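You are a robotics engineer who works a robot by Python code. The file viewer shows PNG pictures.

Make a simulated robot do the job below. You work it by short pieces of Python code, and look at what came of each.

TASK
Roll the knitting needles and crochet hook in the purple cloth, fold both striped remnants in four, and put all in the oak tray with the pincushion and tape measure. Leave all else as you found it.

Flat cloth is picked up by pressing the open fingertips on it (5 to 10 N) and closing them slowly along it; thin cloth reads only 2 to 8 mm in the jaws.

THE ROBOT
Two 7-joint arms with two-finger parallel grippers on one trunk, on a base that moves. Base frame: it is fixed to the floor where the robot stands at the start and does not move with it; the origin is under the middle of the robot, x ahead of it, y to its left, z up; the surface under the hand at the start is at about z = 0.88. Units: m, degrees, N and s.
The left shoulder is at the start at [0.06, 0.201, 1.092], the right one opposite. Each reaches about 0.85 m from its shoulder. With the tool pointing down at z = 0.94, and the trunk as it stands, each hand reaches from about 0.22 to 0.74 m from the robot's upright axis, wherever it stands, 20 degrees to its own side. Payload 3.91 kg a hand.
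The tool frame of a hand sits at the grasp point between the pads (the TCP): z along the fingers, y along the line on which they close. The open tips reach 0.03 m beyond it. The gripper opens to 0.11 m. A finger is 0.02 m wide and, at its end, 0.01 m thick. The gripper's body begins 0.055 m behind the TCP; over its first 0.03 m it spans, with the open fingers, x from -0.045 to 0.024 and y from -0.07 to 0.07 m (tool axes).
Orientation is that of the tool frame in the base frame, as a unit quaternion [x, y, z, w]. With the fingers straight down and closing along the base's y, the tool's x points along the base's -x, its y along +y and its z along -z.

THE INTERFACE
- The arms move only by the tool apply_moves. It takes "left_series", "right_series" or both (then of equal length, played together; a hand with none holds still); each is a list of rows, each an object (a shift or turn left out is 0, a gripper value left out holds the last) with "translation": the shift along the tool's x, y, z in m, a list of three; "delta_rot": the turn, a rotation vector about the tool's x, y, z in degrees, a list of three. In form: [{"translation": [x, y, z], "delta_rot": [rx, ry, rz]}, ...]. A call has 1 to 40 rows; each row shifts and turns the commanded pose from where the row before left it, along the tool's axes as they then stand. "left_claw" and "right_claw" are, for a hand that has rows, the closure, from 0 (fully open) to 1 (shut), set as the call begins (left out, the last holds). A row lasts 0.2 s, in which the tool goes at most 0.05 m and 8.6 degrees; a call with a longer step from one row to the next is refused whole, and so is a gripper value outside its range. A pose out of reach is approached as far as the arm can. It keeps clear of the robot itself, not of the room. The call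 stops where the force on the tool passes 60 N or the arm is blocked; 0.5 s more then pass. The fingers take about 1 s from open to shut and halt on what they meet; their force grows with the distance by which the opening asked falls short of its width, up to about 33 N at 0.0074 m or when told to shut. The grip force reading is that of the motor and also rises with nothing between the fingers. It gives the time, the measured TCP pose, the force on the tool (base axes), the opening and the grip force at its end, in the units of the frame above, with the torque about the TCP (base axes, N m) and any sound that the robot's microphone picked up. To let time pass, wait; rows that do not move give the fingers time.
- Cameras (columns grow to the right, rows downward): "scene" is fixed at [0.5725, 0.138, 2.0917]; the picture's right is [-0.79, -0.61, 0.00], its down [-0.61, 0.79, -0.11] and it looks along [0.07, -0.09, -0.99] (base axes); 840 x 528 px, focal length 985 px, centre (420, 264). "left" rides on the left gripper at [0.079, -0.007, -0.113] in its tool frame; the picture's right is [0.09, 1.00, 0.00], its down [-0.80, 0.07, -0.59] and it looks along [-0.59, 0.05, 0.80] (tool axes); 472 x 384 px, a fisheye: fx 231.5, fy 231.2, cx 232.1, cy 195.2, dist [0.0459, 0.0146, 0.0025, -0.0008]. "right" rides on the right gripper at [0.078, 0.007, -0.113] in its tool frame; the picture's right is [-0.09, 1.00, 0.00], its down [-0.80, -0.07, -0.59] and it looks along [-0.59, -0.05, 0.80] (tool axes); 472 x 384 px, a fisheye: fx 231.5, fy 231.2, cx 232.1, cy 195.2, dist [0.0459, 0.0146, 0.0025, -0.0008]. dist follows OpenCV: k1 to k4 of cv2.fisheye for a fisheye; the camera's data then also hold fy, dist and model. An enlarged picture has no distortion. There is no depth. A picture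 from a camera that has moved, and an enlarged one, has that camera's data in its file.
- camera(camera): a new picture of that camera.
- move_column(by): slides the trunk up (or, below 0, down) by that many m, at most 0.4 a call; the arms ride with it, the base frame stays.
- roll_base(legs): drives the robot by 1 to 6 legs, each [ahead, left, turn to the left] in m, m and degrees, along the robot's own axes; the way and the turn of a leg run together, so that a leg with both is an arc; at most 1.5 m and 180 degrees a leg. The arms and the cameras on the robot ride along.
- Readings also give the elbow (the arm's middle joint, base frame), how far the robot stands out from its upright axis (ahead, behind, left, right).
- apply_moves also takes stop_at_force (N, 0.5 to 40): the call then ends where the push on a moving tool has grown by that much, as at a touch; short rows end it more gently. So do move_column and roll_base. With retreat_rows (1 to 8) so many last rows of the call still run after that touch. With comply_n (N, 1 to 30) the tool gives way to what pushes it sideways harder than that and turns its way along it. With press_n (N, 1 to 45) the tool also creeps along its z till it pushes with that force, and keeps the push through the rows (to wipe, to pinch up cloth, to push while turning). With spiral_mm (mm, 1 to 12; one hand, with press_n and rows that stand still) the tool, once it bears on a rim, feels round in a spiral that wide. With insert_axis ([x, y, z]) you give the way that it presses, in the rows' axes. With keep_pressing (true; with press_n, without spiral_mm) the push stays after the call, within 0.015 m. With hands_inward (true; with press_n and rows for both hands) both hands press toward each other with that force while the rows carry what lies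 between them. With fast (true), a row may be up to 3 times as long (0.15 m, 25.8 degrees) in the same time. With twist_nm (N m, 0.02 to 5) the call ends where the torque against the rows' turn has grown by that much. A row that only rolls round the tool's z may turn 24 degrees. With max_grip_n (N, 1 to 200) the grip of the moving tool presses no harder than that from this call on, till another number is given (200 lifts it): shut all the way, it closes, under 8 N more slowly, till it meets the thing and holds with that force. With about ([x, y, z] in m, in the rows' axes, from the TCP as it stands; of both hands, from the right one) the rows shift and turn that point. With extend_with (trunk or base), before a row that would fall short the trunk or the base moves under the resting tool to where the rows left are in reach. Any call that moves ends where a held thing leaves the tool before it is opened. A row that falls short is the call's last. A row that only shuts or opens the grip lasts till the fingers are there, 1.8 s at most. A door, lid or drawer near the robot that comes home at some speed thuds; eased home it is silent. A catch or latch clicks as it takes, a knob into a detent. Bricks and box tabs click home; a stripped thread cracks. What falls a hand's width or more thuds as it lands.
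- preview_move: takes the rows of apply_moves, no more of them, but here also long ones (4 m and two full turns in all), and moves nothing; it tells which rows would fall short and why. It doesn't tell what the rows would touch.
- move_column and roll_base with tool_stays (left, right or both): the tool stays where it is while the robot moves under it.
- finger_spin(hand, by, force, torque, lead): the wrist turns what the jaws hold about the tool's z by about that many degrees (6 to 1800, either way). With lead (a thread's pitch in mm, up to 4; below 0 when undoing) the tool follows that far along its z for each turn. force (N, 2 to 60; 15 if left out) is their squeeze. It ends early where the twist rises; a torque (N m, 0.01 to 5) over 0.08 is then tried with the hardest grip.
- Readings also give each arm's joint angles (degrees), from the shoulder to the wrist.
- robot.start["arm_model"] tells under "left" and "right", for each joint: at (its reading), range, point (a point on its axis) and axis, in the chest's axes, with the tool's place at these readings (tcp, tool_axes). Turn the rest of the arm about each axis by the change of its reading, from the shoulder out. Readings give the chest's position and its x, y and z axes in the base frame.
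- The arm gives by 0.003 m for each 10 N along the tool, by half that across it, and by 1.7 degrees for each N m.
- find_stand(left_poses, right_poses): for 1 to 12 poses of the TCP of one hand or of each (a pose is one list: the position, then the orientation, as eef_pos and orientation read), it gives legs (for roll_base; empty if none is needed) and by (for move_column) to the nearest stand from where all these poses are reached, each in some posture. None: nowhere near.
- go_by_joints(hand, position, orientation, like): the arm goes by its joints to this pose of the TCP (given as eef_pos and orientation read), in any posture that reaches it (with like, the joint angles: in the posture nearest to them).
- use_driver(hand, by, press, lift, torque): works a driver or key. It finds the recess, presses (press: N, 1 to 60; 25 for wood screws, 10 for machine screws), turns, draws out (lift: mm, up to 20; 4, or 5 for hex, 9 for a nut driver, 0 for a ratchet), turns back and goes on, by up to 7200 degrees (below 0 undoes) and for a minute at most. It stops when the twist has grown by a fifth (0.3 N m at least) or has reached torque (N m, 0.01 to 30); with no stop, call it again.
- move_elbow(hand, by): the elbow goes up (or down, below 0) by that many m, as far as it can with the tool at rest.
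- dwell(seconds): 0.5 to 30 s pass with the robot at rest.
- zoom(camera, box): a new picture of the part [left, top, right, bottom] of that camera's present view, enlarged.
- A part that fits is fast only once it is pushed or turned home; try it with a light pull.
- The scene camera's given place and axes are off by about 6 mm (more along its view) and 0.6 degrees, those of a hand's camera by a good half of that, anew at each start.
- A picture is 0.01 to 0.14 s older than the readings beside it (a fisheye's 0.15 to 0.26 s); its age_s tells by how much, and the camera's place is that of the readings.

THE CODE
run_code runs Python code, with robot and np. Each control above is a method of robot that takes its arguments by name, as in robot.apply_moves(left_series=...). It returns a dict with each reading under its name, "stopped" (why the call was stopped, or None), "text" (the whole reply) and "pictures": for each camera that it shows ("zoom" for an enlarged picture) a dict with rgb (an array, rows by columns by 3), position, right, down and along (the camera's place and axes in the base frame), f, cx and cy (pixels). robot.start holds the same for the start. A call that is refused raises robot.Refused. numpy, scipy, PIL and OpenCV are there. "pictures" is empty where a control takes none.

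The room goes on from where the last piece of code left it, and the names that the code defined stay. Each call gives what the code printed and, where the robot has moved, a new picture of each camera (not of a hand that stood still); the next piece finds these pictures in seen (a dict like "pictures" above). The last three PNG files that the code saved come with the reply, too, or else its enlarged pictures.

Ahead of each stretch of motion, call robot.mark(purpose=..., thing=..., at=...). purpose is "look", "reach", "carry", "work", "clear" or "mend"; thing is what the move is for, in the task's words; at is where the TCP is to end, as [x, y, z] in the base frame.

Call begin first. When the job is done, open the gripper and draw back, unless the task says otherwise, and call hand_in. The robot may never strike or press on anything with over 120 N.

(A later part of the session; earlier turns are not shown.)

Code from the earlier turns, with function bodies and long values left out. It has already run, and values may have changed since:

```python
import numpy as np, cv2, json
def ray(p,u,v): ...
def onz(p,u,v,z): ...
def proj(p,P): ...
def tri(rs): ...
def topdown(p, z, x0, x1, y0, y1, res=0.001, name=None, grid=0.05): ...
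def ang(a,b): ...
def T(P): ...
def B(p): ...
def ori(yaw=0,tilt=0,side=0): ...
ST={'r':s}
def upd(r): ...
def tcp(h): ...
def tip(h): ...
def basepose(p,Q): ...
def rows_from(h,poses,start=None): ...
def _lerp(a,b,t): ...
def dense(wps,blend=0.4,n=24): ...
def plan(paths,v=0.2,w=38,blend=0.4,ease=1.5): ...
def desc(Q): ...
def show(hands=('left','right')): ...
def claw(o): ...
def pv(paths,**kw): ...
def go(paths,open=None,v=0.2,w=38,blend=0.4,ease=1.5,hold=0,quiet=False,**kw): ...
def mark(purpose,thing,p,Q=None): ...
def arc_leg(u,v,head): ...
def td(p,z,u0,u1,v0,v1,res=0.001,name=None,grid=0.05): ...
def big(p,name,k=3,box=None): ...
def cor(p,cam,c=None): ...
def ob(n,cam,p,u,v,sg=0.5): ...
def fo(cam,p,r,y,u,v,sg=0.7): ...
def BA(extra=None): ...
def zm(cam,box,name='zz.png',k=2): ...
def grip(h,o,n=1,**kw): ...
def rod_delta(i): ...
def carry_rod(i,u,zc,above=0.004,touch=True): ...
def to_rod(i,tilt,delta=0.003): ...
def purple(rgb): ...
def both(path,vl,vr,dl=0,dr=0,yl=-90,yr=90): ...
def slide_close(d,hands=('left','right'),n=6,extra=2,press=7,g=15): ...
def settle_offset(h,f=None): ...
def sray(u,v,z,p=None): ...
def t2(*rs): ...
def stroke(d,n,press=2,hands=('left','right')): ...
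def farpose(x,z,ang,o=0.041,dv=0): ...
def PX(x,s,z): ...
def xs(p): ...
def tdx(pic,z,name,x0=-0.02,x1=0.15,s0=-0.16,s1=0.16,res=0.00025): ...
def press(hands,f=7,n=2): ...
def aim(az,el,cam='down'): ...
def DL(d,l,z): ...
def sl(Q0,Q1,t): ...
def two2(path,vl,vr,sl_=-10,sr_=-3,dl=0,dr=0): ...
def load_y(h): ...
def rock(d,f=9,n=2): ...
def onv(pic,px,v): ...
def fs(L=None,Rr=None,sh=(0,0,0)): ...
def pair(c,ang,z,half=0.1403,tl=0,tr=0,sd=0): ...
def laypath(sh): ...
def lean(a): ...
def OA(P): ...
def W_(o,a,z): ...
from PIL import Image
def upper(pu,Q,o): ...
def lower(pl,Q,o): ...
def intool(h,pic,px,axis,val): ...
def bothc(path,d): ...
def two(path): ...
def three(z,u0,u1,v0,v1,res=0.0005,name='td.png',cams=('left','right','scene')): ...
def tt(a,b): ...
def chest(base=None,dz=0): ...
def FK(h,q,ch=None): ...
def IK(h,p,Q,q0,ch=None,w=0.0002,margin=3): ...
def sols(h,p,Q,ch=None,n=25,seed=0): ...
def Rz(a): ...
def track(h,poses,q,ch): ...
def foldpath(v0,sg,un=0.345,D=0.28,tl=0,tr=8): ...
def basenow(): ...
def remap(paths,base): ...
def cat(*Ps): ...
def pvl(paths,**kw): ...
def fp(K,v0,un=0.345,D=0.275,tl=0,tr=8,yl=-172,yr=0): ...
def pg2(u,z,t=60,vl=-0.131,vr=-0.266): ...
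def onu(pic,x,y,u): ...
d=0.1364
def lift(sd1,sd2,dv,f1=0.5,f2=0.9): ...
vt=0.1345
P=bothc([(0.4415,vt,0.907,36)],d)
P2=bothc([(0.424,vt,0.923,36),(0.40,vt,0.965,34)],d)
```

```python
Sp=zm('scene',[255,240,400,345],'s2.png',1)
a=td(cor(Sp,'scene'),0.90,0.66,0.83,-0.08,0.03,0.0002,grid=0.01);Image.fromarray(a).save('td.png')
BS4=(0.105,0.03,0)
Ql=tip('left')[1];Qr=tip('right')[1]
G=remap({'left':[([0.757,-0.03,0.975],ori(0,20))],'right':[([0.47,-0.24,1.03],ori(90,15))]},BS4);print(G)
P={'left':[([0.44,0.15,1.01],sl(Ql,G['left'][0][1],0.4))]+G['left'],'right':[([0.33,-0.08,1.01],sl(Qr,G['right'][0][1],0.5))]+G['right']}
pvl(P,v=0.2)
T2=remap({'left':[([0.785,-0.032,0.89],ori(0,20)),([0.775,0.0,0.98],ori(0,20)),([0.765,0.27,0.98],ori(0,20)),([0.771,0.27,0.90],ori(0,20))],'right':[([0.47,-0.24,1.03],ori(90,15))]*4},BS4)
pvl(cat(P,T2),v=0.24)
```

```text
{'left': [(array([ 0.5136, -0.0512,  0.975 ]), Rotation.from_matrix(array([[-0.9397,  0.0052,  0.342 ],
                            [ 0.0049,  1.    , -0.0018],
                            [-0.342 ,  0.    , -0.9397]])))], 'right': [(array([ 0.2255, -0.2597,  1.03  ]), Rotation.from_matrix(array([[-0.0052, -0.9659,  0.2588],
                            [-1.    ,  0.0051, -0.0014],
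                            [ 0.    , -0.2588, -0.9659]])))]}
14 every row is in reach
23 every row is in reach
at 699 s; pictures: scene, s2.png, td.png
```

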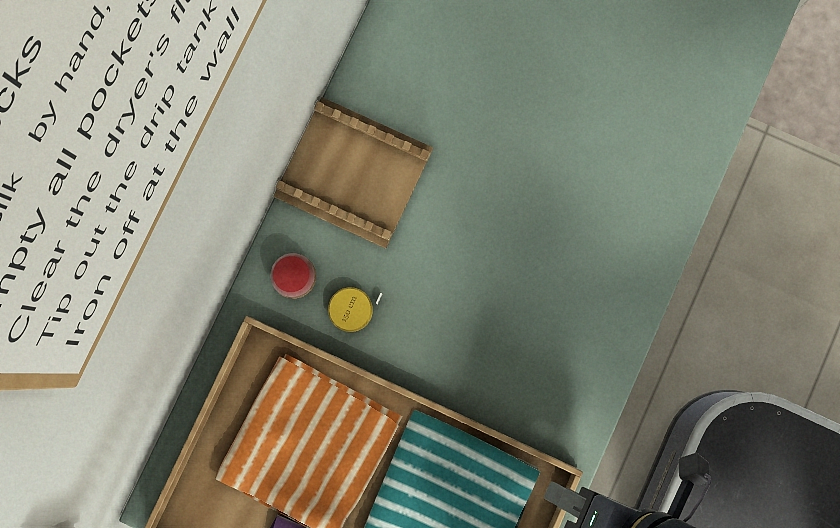

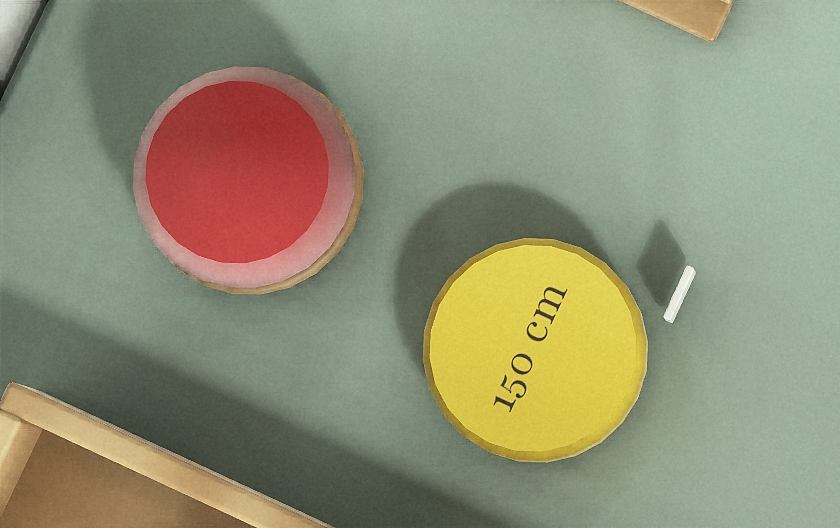

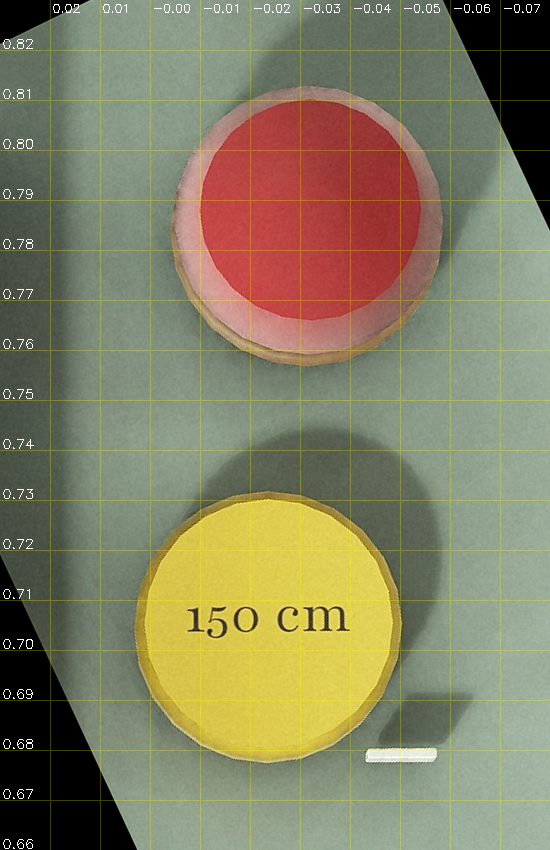

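```python
mark('reach','pincushion',[0.785,-0.032,0.89],ori(0,20))
r=go(P,v=0.2,open={'left':0.08},quiet=True)
r=upd(robot.roll_base(legs=[arc_leg(BS4[0],BS4[1],12.7)]));show();print(basenow())
Ld=zm('left',[150,60,330,230],'l.png',2)
L=robot.camera(camera='left')['pictures']['left']
```

```text
left tip [ 0.7557 -0.0299  0.9745] z[ 0.341  0.002 -0.94 ] x[-0.94   0.008 -0.341] open 0.0800 grip 0.0 F [-0.2 -0.4 -0.1] elb [0.37 0.03 1.26] j [-49.7, 74.6, -56.4, 52.9, 31.4, 57.8, 12.2]
right tip [ 0.4697 -0.2392  1.0308] z[ 0.255 -0.002 -0.967] x[-0.002 -1.     0.001] open 0.0144 grip 0.0 F [-0.2 -0.4  0. ] elb [ 0.2  -0.06  1.41] j [-80.3, 39.7, -109.6, 124.9, -144.5, -49.8, 42.6]
t 706.3 stopped: None
(np.float64(0.10411188992360061), np.float64(0.027586307772807673), 0.3000000000000007)
at 706 s; pictures: scene, right, left, l.png
```

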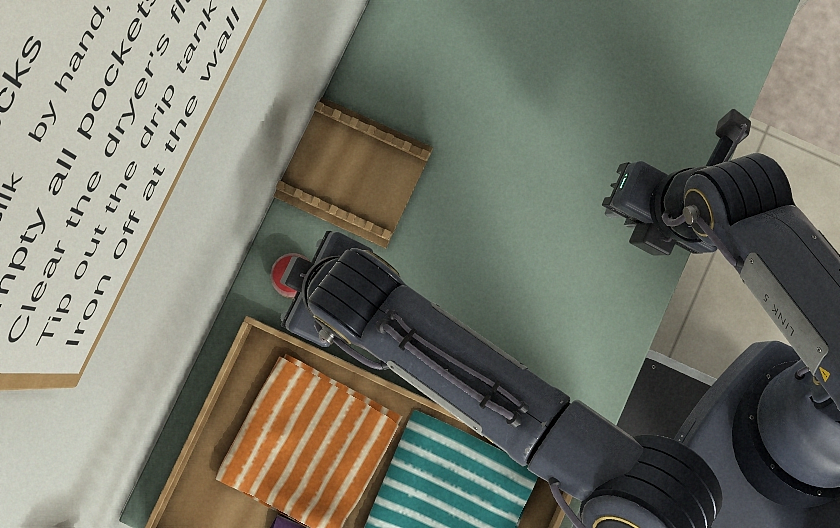

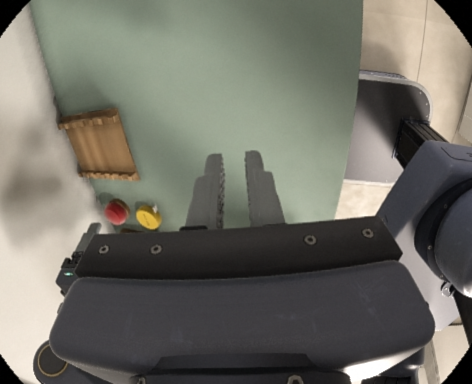

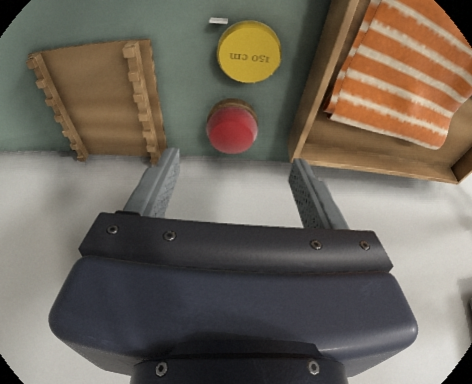

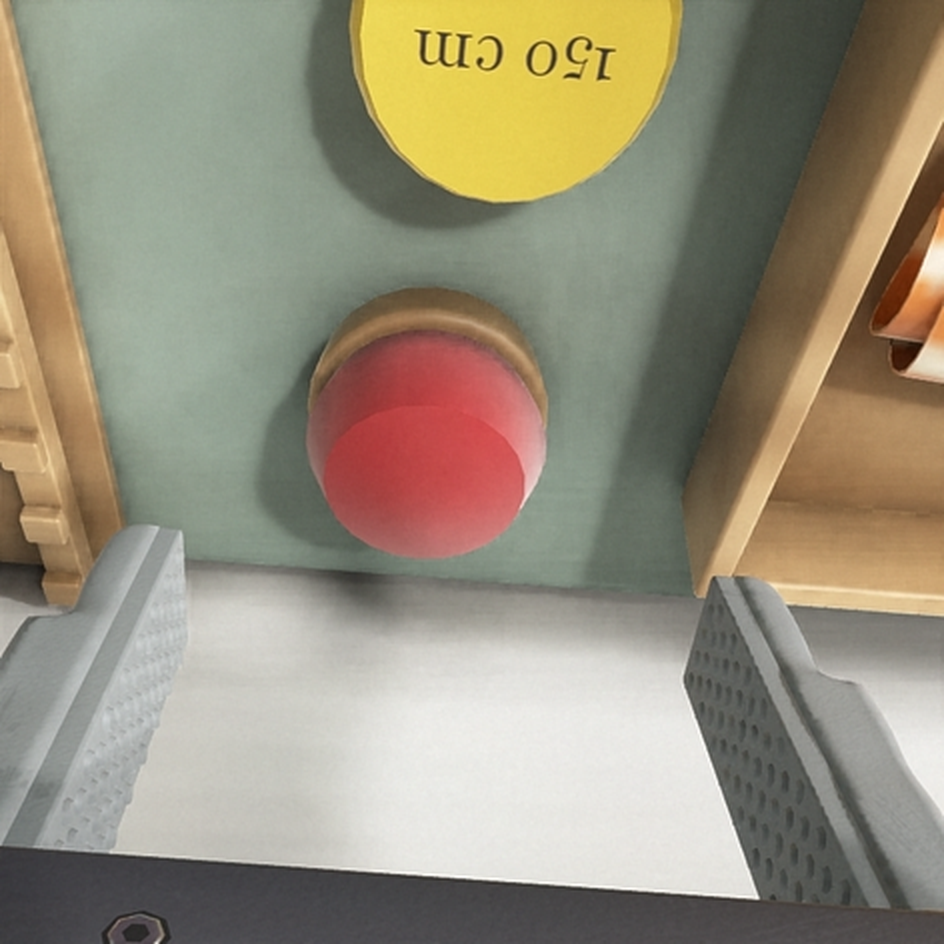

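```python
l=cor(Ld,'left');s=cor(Sp,'scene')
print('base near',T(onz(l,430/2,287/2,0.879)),'sides',T(onz(l,311/2,385/2,0.888)),T(onz(l,547/2,405/2,0.888)))
print('top',t2(ray(l,424/2,486/2),ray(s,238,172)))
Lt=zm('left',[195,5,300,105],'l.png',2)
td(cor(L,'left'),0.898,0.66,0.83,-0.08,0.03,0.0002,'td.png',grid=0.01)
```

```text
base near [ 0.7612 -0.035   0.879 ] sides [ 0.7818 -0.0597  0.888 ] [ 0.7817 -0.0064  0.888 ]
top (array([ 0.7859, -0.0324,  0.9128]), [0.0008, 0.0008])
at 706 s; pictures: l.png, td.png
```

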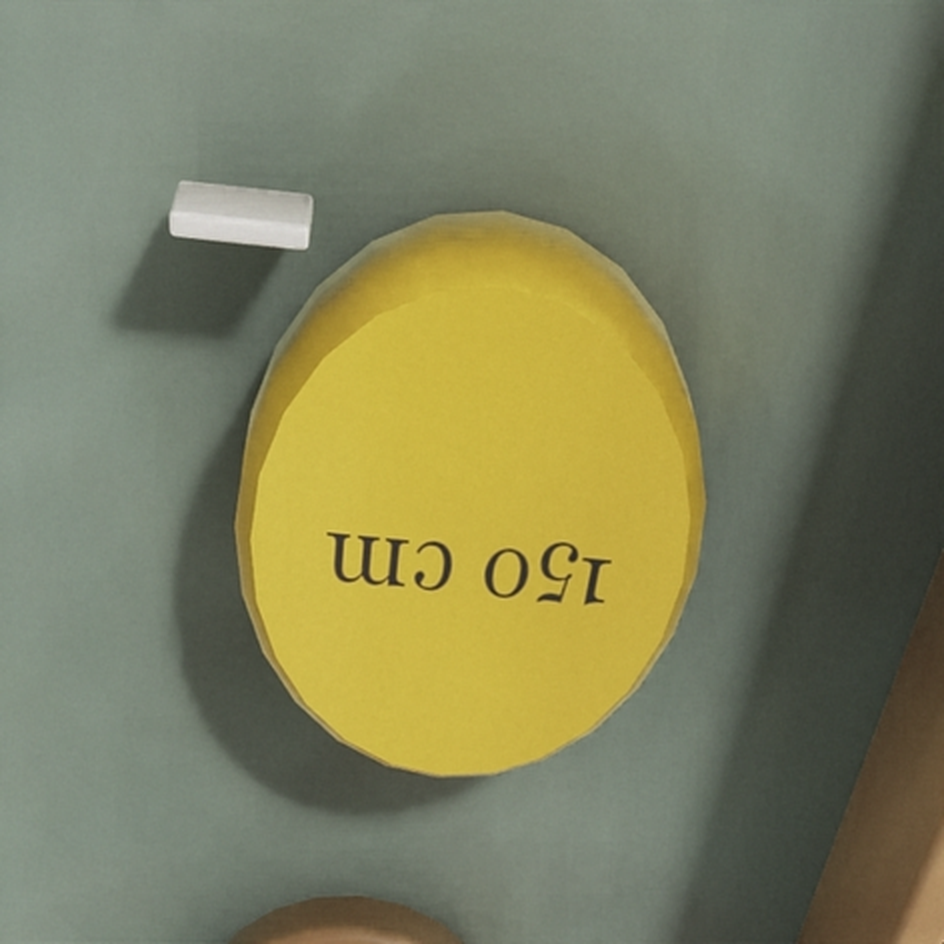

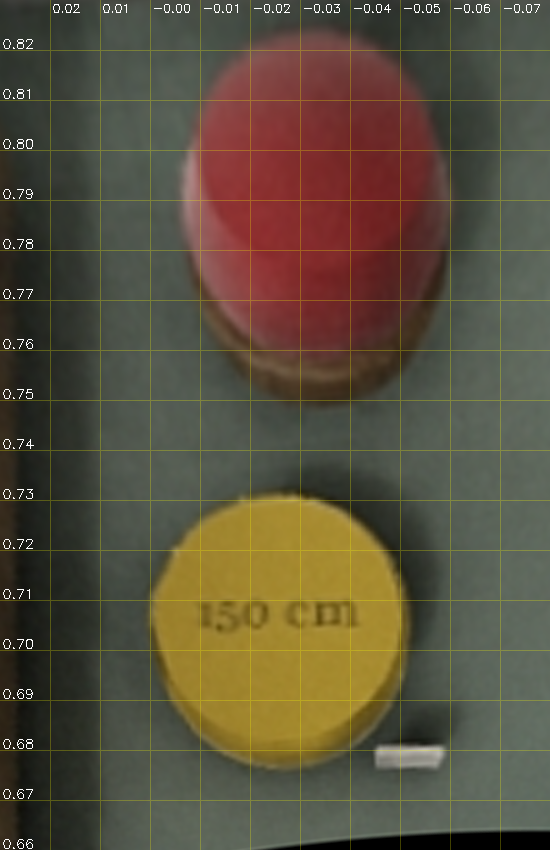

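```python
Q0=ori(0,20)
r=go({'left':[([0.778,-0.033,0.925],Q0),([0.789,-0.033,0.888],Q0)]},v=0.12,open={'left':0.074},quiet=True)
r=grip('left',0.0,n=3,max_grip_n=12)
if 0.045<ST['r']['left_opening']<0.06:
    P={'left':[([0.783,-0.03,0.965],Q0),([0.772,0.06,0.975],Q0),([0.768,0.266,0.965],Q0)]}
    if pvl(P,v=0.22):
        mark('carry','pincushion',[0.774,0.268,0.897],Q0)
        r=go(P,v=0.22,hold=1)
        Ld=zm('left',[110,10,360,230],'l.png',2)
        td(cor(robot.camera(camera='left')['pictures']['left'],'left'),0.889,0.66,0.83,0.19,0.34,0.0002,'td.png',grid=0.01)
```

```text
left tip [ 0.7888 -0.0335  0.8881] z[ 0.341  0.002 -0.94 ] x[-0.94  -0.004 -0.341] open 0.0539 grip 10.2 F [-0.2 -0.4  0. ] elb [0.41 0.03 1.2 ] j [-41.6, 84.9, -53.3, 42.9, 31.9, 53.9, 15.1]
t 710.2 stopped: None
10 every row is in reach
left tip [0.769  0.2663 0.9644] z[ 0.343 -0.002 -0.939] x[-0.939  0.006 -0.343] open 0.0539 grip 9.4 F [-0.3 -0.3 -0.4] elb [0.41 0.18 1.31] j [-26.0, 56.4, -52.3, 69.5, 31.8, 47.4, -22.9]
t 713.3 stopped: None
at 713 s; pictures: scene, left, l.png, td.png
```

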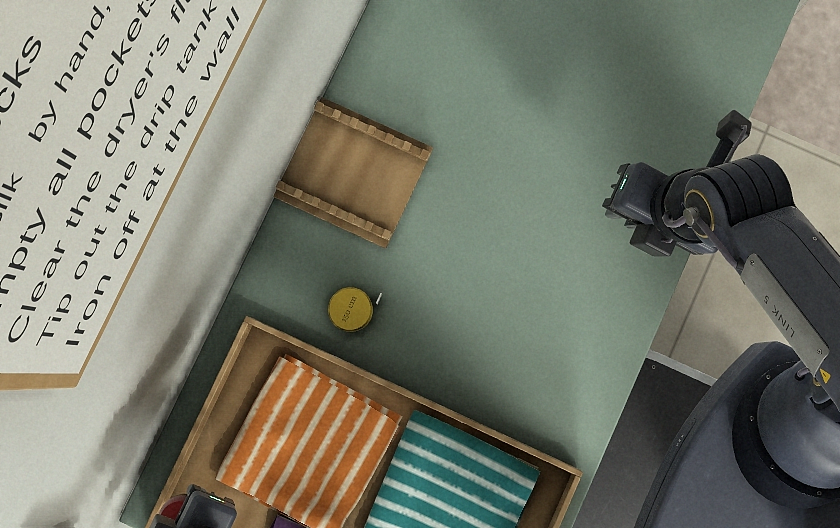

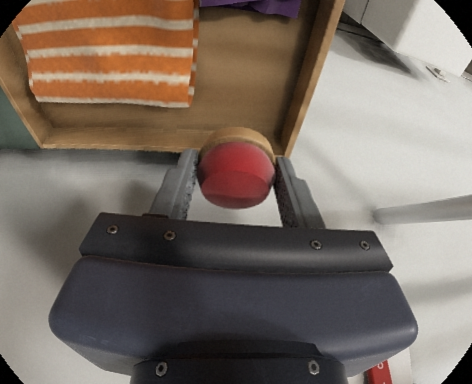

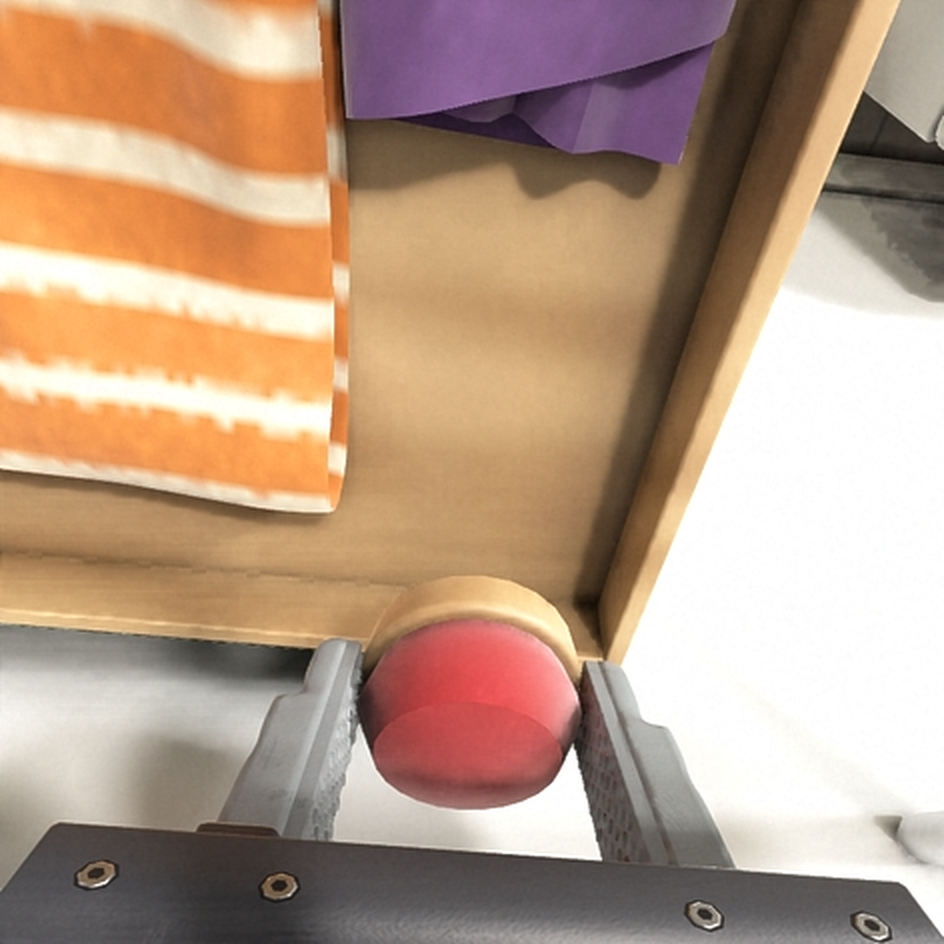

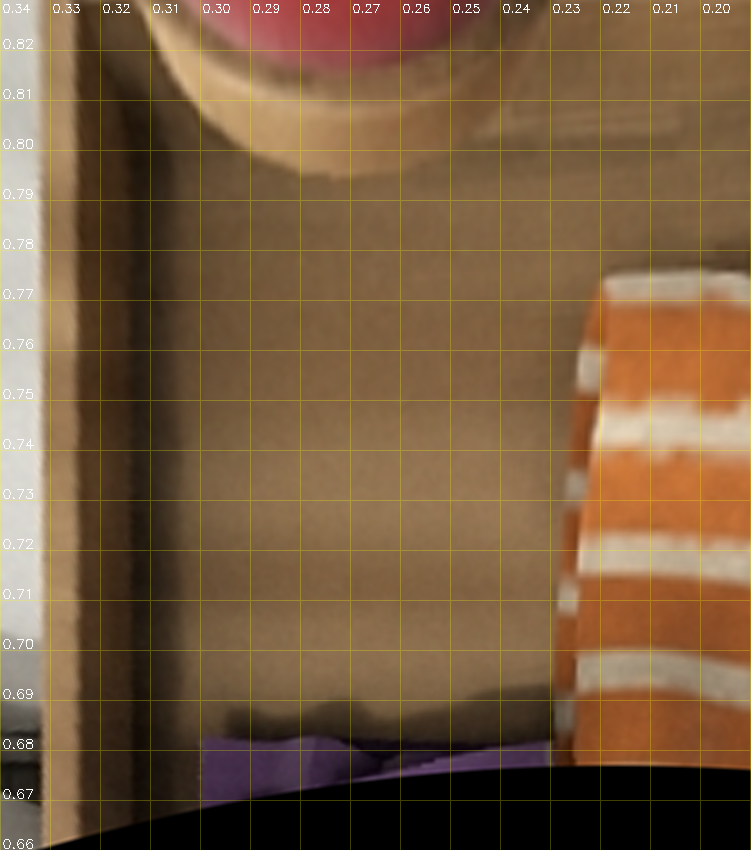

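```python
r=go({'left':[([0.773,0.267,0.93],Q0),([0.774,0.267,0.904],Q0)]},v=0.1,quiet=True)
r=go({'left':[([0.774,0.267,0.893],Q0)]},v=0.02,stop_at_force=3)
if ST['r']['stopped'] and tip('left')[0][2]<0.900:
    mark('clear','pincushion',[0.76,0.267,0.97],Q0)
    r=grip('left',0.061,n=2,max_grip_n=30)
    P={'left':[([0.770,0.267,0.935],Q0),([0.755,0.25,0.98],Q0),([0.70,0.03,0.975],Q0),([0.692,-0.025,0.935],Q0)]}
    r=go({'left':P['left'][:1]},v=0.12,quiet=True)
    Lp=zm('left',[110,10,360,230],'l2.png',1)
    mark('reach','tape measure',[0.706,-0.025,0.885],Q0)
    r=go({'left':P['left'][1:]},v=0.22,open={'left':0.074},hold=1)
    Ld=zm('left',[150,60,330,230],'l.png',2)
    td(cor(robot.camera(camera='left')['pictures']['left'],'left'),0.898,0.66,0.76,-0.08,0.03,0.0002,'td.png',grid=0.01)
```

```text
left tip [0.7746 0.2666 0.8939] z[ 0.343  0.    -0.939] x[-0.939 -0.004 -0.343] open 0.0539 grip 10.0 F [-1.2 -0.2  1.4] elb [0.44 0.18 1.28] j [-21.3, 62.1, -47.5, 70.1, 34.1, 39.6, -24.5]
t 716.0 stopped: None
at 716 s; pictures: scene, left
```

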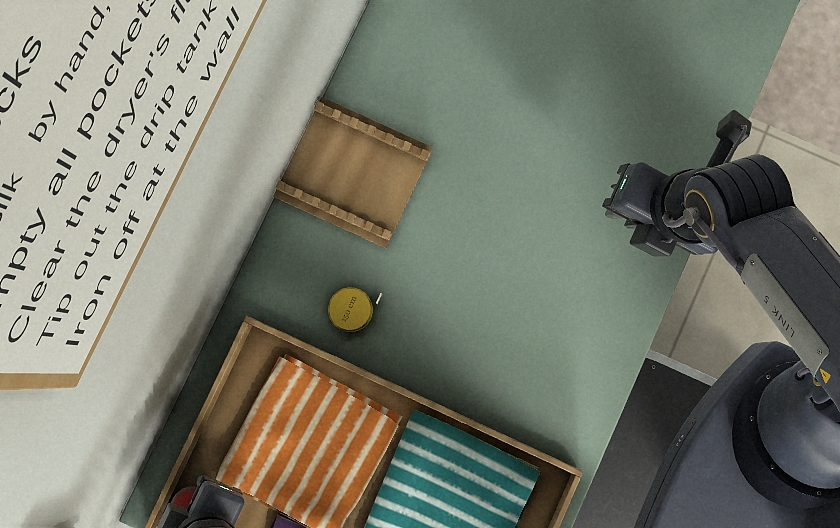

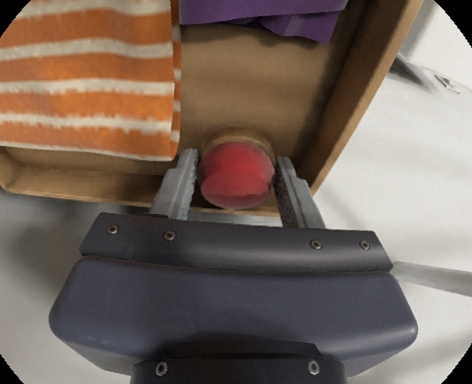

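```python
mark('clear','pincushion',[0.768,0.267,0.94],Q0)
r=grip('left',0.061,n=2,max_grip_n=30)
r=go({'left':[([0.766,0.267,0.94],Q0)]},v=0.12,quiet=True)
Lp=zm('left',[110,10,360,230],'l2.png',1)
mark('reach','tape measure',[0.706,-0.025,0.885],Q0)
r=go({'left':[([0.75,0.24,0.975],Q0),([0.70,0.02,0.975],Q0),([0.692,-0.025,0.93],Q0)]},v=0.22,open={'left':0.072},hold=1)
Ld=zm('left',[150,60,330,230],'l.png',2)
td(cor(robot.camera(camera='left')['pictures']['left'],'left'),0.898,0.66,0.76,-0.08,0.03,0.0002,'td.png',grid=0.01)
```

```text
left tip [0.7743 0.2672 0.8928] z[ 0.341  0.    -0.94 ] x[-0.94  -0.004 -0.341] open 0.0609 grip 0.0 F [-0.3 -0.   0.1] elb [0.44 0.18 1.28] j [-21.2, 62.1, -47.4, 70.1, 34.1, 39.5, -24.6]
t 716.8 stopped: None
left tip [ 0.6935 -0.0252  0.9311] z[ 0.339  0.    -0.941] x[-0.941 -0.002 -0.339] open 0.0719 grip 0.0 F [-0.3 -0.2  0. ] elb [0.33 0.01 1.29] j [-58.1, 71.8, -54.6, 73.7, 34.0, 44.9, 9.2]
t 721.0 stopped: None
at 721 s; pictures: scene, left, l2.png, l.png, td.png
```

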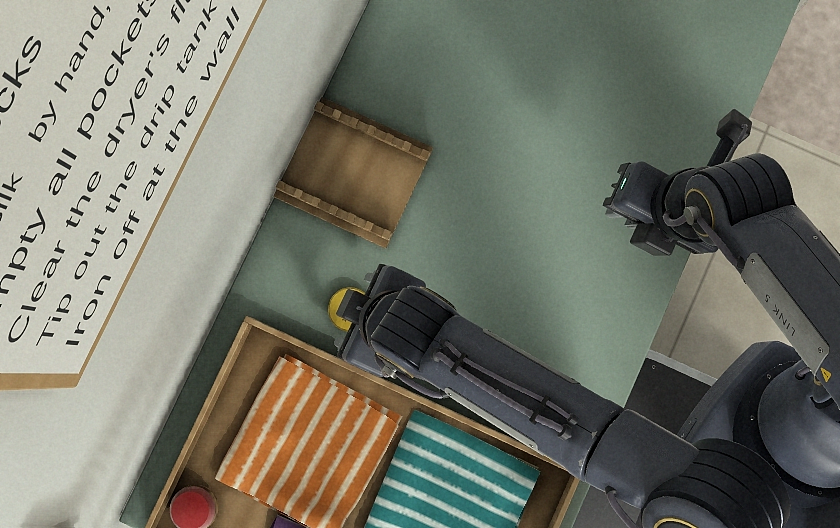

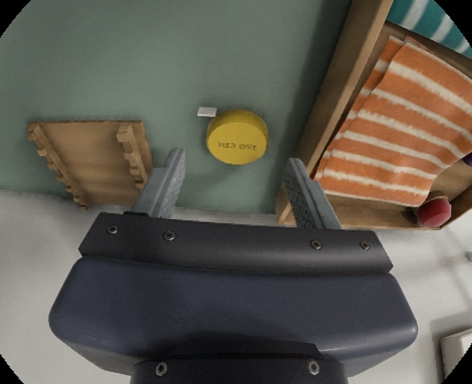

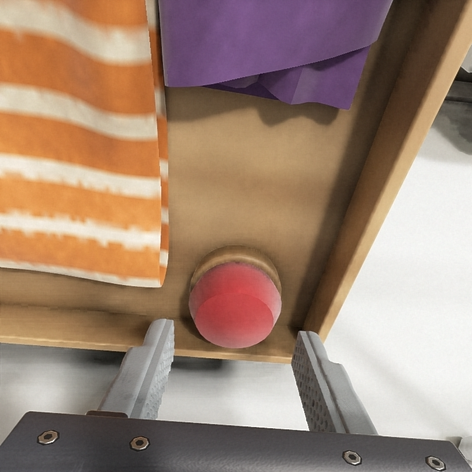

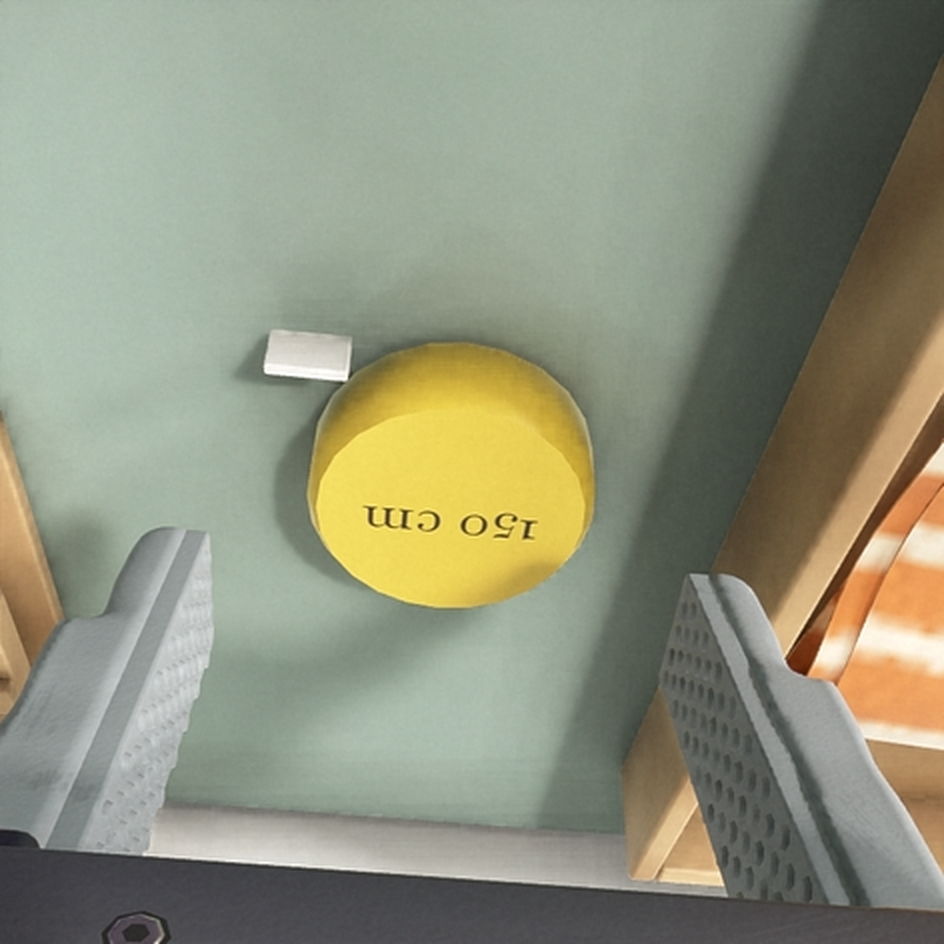

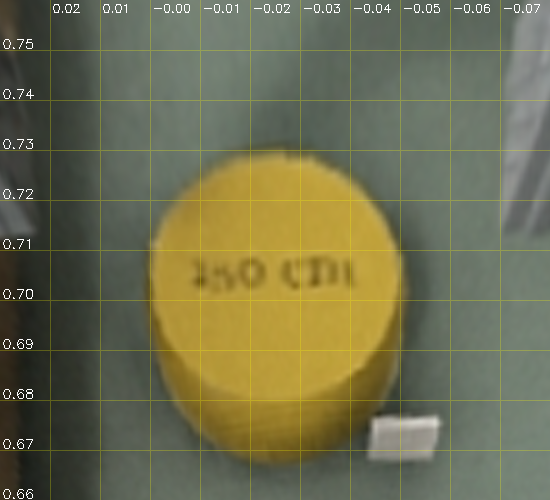

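```python
r=go({'left':[([0.707,-0.025,0.8855],Q0)]},v=0.1,quiet=True)
r=grip('left',0.0,n=3,max_grip_n=12)
if 0.045<ST['r']['left_opening']<0.06:
    P={'left':[([0.70,-0.02,0.965],Q0),([0.70,0.06,0.975],Q0),([0.706,0.255,0.968],Q0),([0.7135,0.268,0.93],Q0)]}
    if pvl(P,v=0.22):
        mark('carry','tape measure',[0.7155,0.268,0.891],Q0)
        r=go(P,v=0.22,hold=1)
        Ld=zm('left',[130,40,340,230],'l.png',2)
        td(cor(robot.camera(camera='left')['pictures']['left'],'left'),0.886,0.64,0.81,0.19,0.34,0.0002,'td.png',grid=0.01)
```

```text
left tip [ 0.7071 -0.0251  0.8855] z[ 0.343  0.    -0.939] x[-0.939 -0.004 -0.343] open 0.0521 grip 9.6 F [-0.2 -0.3  0. ] elb [0.35 0.01 1.26] j [-54.2, 76.3, -51.7, 71.4, 35.0, 40.7, 9.0]
t 724.8 stopped: None
11 every row is in reach
left tip [0.7149 0.268  0.9291] z[ 0.342 -0.004 -0.94 ] x[-0.94  -0.003 -0.342] open 0.0521 grip 9.4 F [-0.2 -0.3 -0.2] elb [0.39 0.19 1.34] j [-28.1, 51.3, -49.2, 86.0, 31.9, 35.3, -27.3]
t 728.2 stopped: None
at 728 s; pictures: scene, left, l.png, td.png
```

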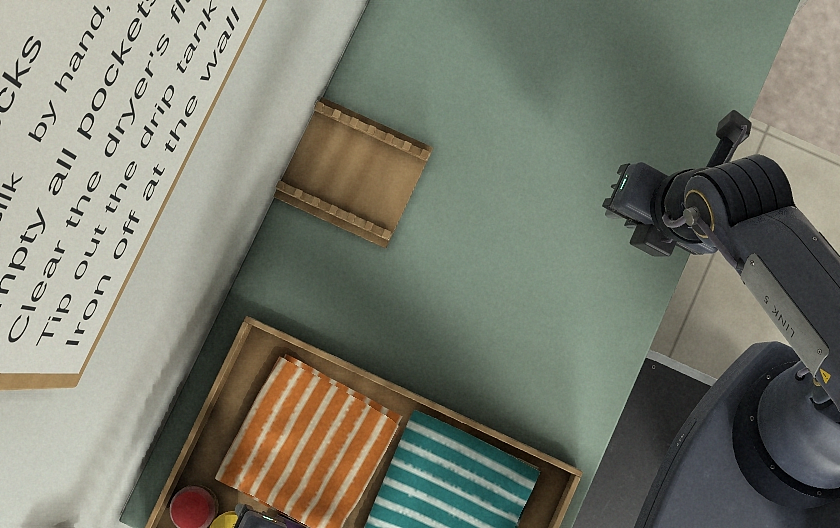

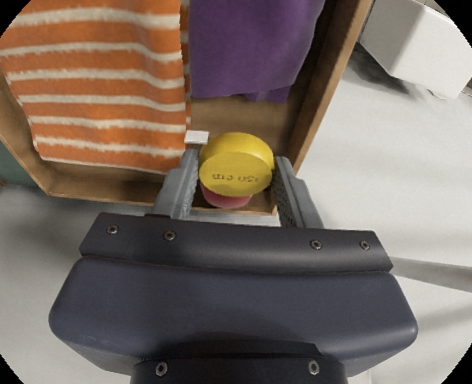

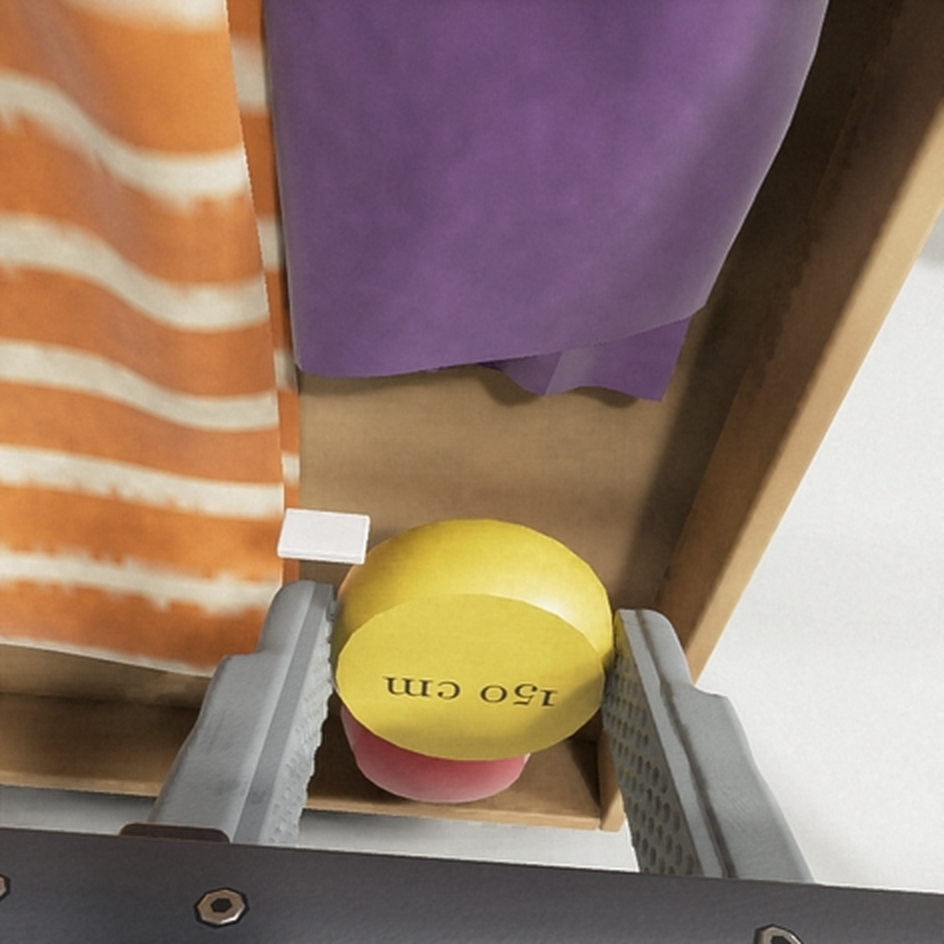

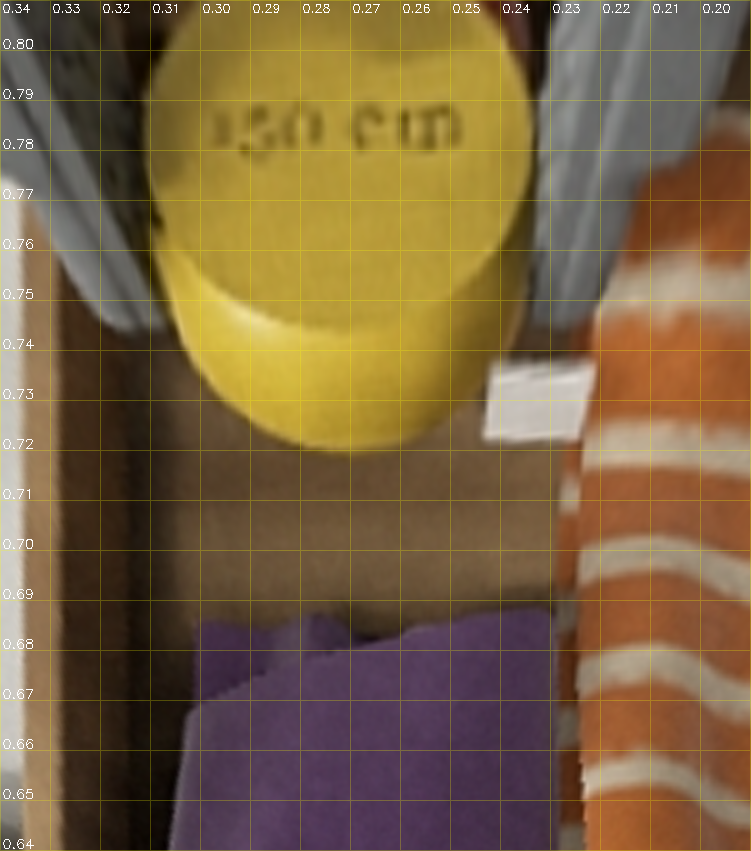

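```python
show()
import inspect
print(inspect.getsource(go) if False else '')
print(tip('left'), tip('right'))
```

```text
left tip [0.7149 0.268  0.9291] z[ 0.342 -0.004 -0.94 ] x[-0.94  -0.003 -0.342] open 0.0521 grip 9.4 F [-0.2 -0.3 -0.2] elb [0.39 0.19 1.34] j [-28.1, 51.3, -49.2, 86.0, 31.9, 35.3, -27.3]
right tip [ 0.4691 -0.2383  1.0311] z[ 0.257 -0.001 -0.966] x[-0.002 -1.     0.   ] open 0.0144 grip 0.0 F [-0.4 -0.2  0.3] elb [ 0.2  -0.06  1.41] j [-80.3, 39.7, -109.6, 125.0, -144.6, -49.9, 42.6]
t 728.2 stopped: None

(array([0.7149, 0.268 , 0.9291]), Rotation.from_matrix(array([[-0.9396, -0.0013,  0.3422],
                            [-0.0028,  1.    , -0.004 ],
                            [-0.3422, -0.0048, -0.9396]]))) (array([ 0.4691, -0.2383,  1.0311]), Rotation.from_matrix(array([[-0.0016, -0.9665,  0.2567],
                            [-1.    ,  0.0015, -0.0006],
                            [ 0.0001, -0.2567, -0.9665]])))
at 728 s; pictures: none, as the robot has not moved
```

```python
mark('carry','tape measure',np.array([0.7155,0.268,0.890]),Q0)
go({'left':[(np.array([0.7155,0.268,0.898]),Q0)]},v=0.06)
go({'left':[(np.array([0.7155,0.268,0.888]),Q0)]},v=0.02,stop_at_force=3)
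```

```text
left tip [0.7149 0.2678 0.8976] z[ 0.348 -0.003 -0.937] x[-0.937  0.008 -0.348] open 0.0521 grip 9.3 F [-0.5 -0.3 -0.5] elb [0.41 0.19 1.32] j [-25.8, 54.1, -47.0, 87.1, 35.4, 30.9, -31.1]
t 729.5 stopped: None
left tip [0.7154 0.2685 0.8916] z[ 0.34   0.006 -0.941] x[-0.941 -0.001 -0.34 ] open 0.0521 grip 9.6 F [-0.3 -0.6 -0.4] elb [0.41 0.19 1.32] j [-25.5, 55.1, -47.1, 86.5, 35.4, 31.1, -30.2]
t 730.9 stopped: stopped in row 4 (left hand): the force on the tool changed by as much as was asked; the commanded pose now lies on the row's line, as far along as the tool got
at 731 s; pictures: scene, left
```

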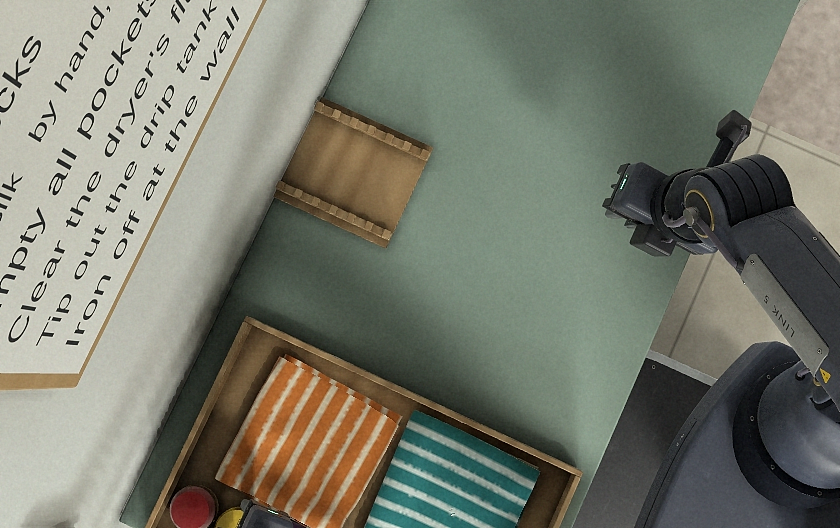

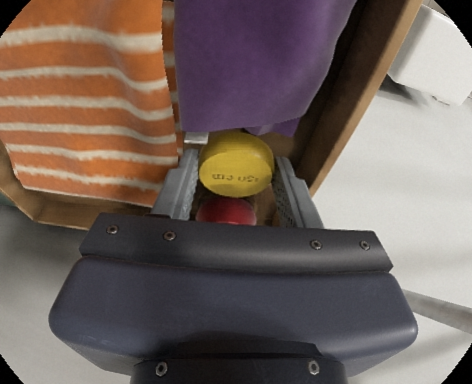

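```python
mark('clear','tape measure',np.array([0.71,0.268,0.945]),Q0)
grip('left',0.060,n=2,max_grip_n=30)
show()
go({'left':[(np.array([0.712,0.268,0.915]),Q0),(np.array([0.705,0.268,0.95]),Q0)]},v=0.08)
```

```text
left tip [0.7155 0.2681 0.8918] z[ 0.34   0.006 -0.941] x[-0.941 -0.001 -0.34 ] open 0.0601 grip 0.1 F [-0.4 -0.4  0.2] elb [0.41 0.18 1.32] j [-25.6, 55.2, -47.1, 86.4, 35.3, 31.2, -30.0]
t 731.9 stopped: None
left tip [0.7155 0.2681 0.8918] z[ 0.34   0.006 -0.941] x[-0.941 -0.001 -0.34 ] open 0.0601 grip 0.1 F [-0.4 -0.4  0.2] elb [0.41 0.18 1.32] j [-25.6, 55.2, -47.1, 86.4, 35.3, 31.2, -30.0]
right tip [ 0.469  -0.2383  1.0311] z[ 0.257 -0.001 -0.966] x[-0.002 -1.     0.   ] open 0.0144 grip 0.0 F [-0.4 -0.1 -0.1] elb [ 0.2  -0.06  1.41] j [-80.3, 39.7, -109.6, 125.0, -144.5, -49.8, 42.6]
t 731.9 stopped: None
left tip [0.7044 0.2681 0.9494] z[ 0.341 -0.002 -0.94 ] x[-0.94  -0.004 -0.341] open 0.0601 grip 0.0 F [-0.4 -0.2  0. ] elb [0.38 0.18 1.35] j [-31.0, 48.9, -51.8, 87.8, 31.1, 37.0, -26.9]
t 733.3 stopped: None
at 733 s; pictures: scene, left
```

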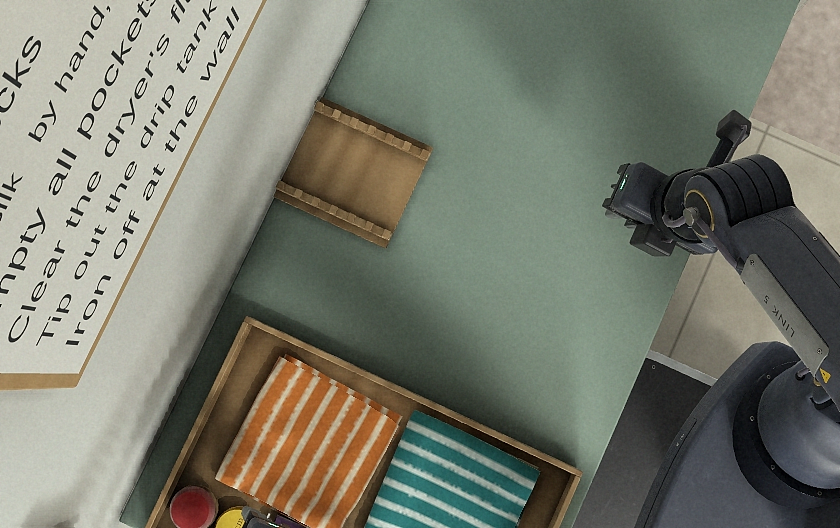

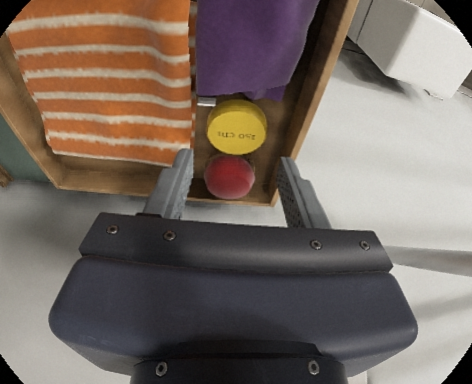

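```python
pr,Qr=tip('right')
paths={'left':[(np.array([0.68,0.26,1.0]),Q0),(np.array([0.55,0.22,1.10]),Q0)],
       'right':[(pr,Qr)]}
ok=pvl({'left':paths['left']},v=0.18)
print(ok)
if ok:
    mark('clear','oak tray',np.array([0.55,0.22,1.10]),Q0)
    go(paths,v=0.18,open={'left':0.11,'right':0.11})
```

```text
8 every row is in reach
True
Traceback (most recent call last):
  File "code309", line 8, in <module>
    go(paths,v=0.18,open={'left':0.11,'right':0.11})
    ~~^^^^^^^^^^^^^^^^^^^^^^^^^^^^^^^^^^^^^^^^^^^^^^
  File "code5", line 82, in go
    pl=plan(paths,v,w,blend,ease)
  File "code5", line 48, in plan
    assert len(d)==n
           ^^^^^^^^^
AssertionError
at 733 s; pictures: scene
```

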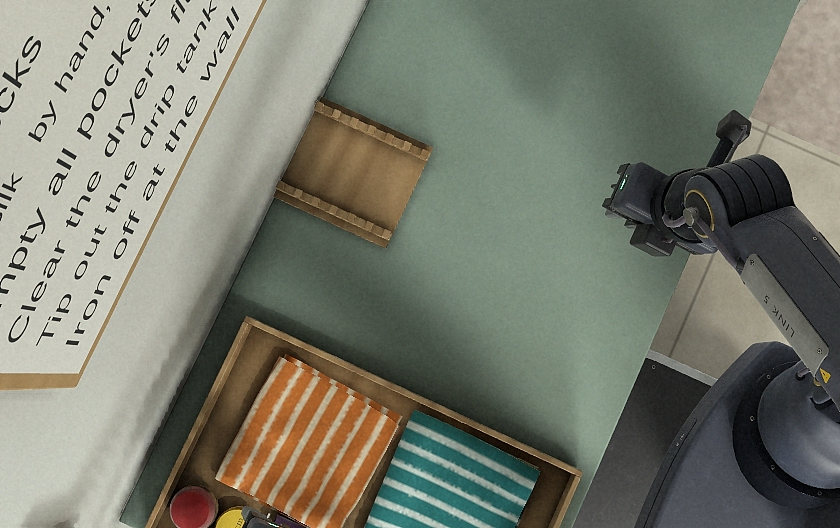

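```python
paths['right']=[(pr,Qr),(pr,Qr)]
go(paths,v=0.18,open={'left':0.11,'right':0.11})
```

```text
left tip [0.55   0.2201 1.1   ] z[ 0.347 -0.001 -0.938] x[-0.938  0.001 -0.347] open 0.1100 grip 0.0 F [-0.5 -0.2 -0.1] elb [0.18 0.18 1.43] j [-84.5, 27.9, -89.0, 108.5, 11.6, 49.5, -8.8]
right tip [ 0.4685 -0.2394  1.0306] z[ 0.254 -0.    -0.967] x[-0.002 -1.    -0.   ] open 0.1100 grip 0.0 F [-0.1 -0.6  0.6] elb [ 0.2  -0.06  1.41] j [-79.8, 39.5, -109.2, 124.9, -144.5, -49.7, 42.4]
t 736.0 stopped: None
at 736 s; pictures: scene, right, left
```

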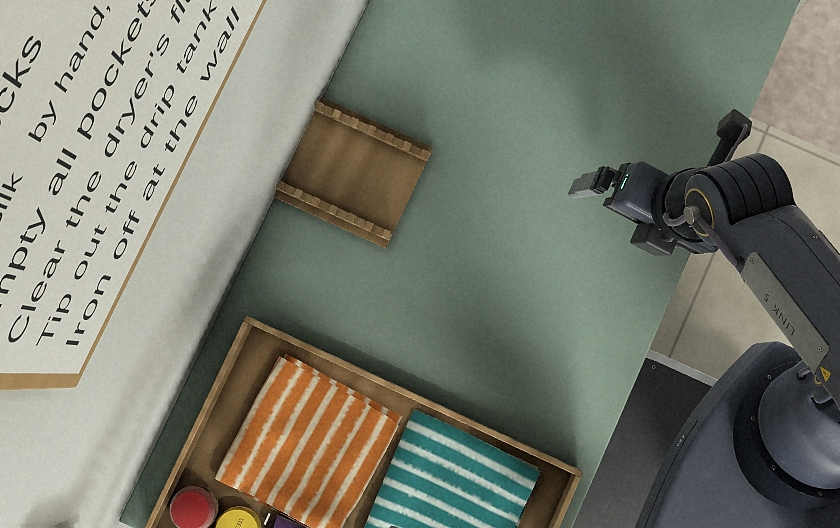

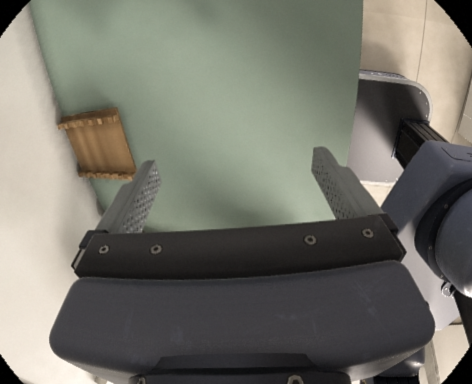

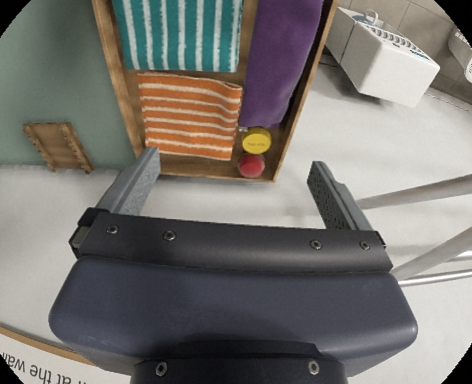

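```python
zm('left',[90,0,350,200],'f1.png',2)
zm('scene',[130,300,600,528],'f2.png',2)
```

```text
at 736 s; pictures: f1.png, f2.png
```

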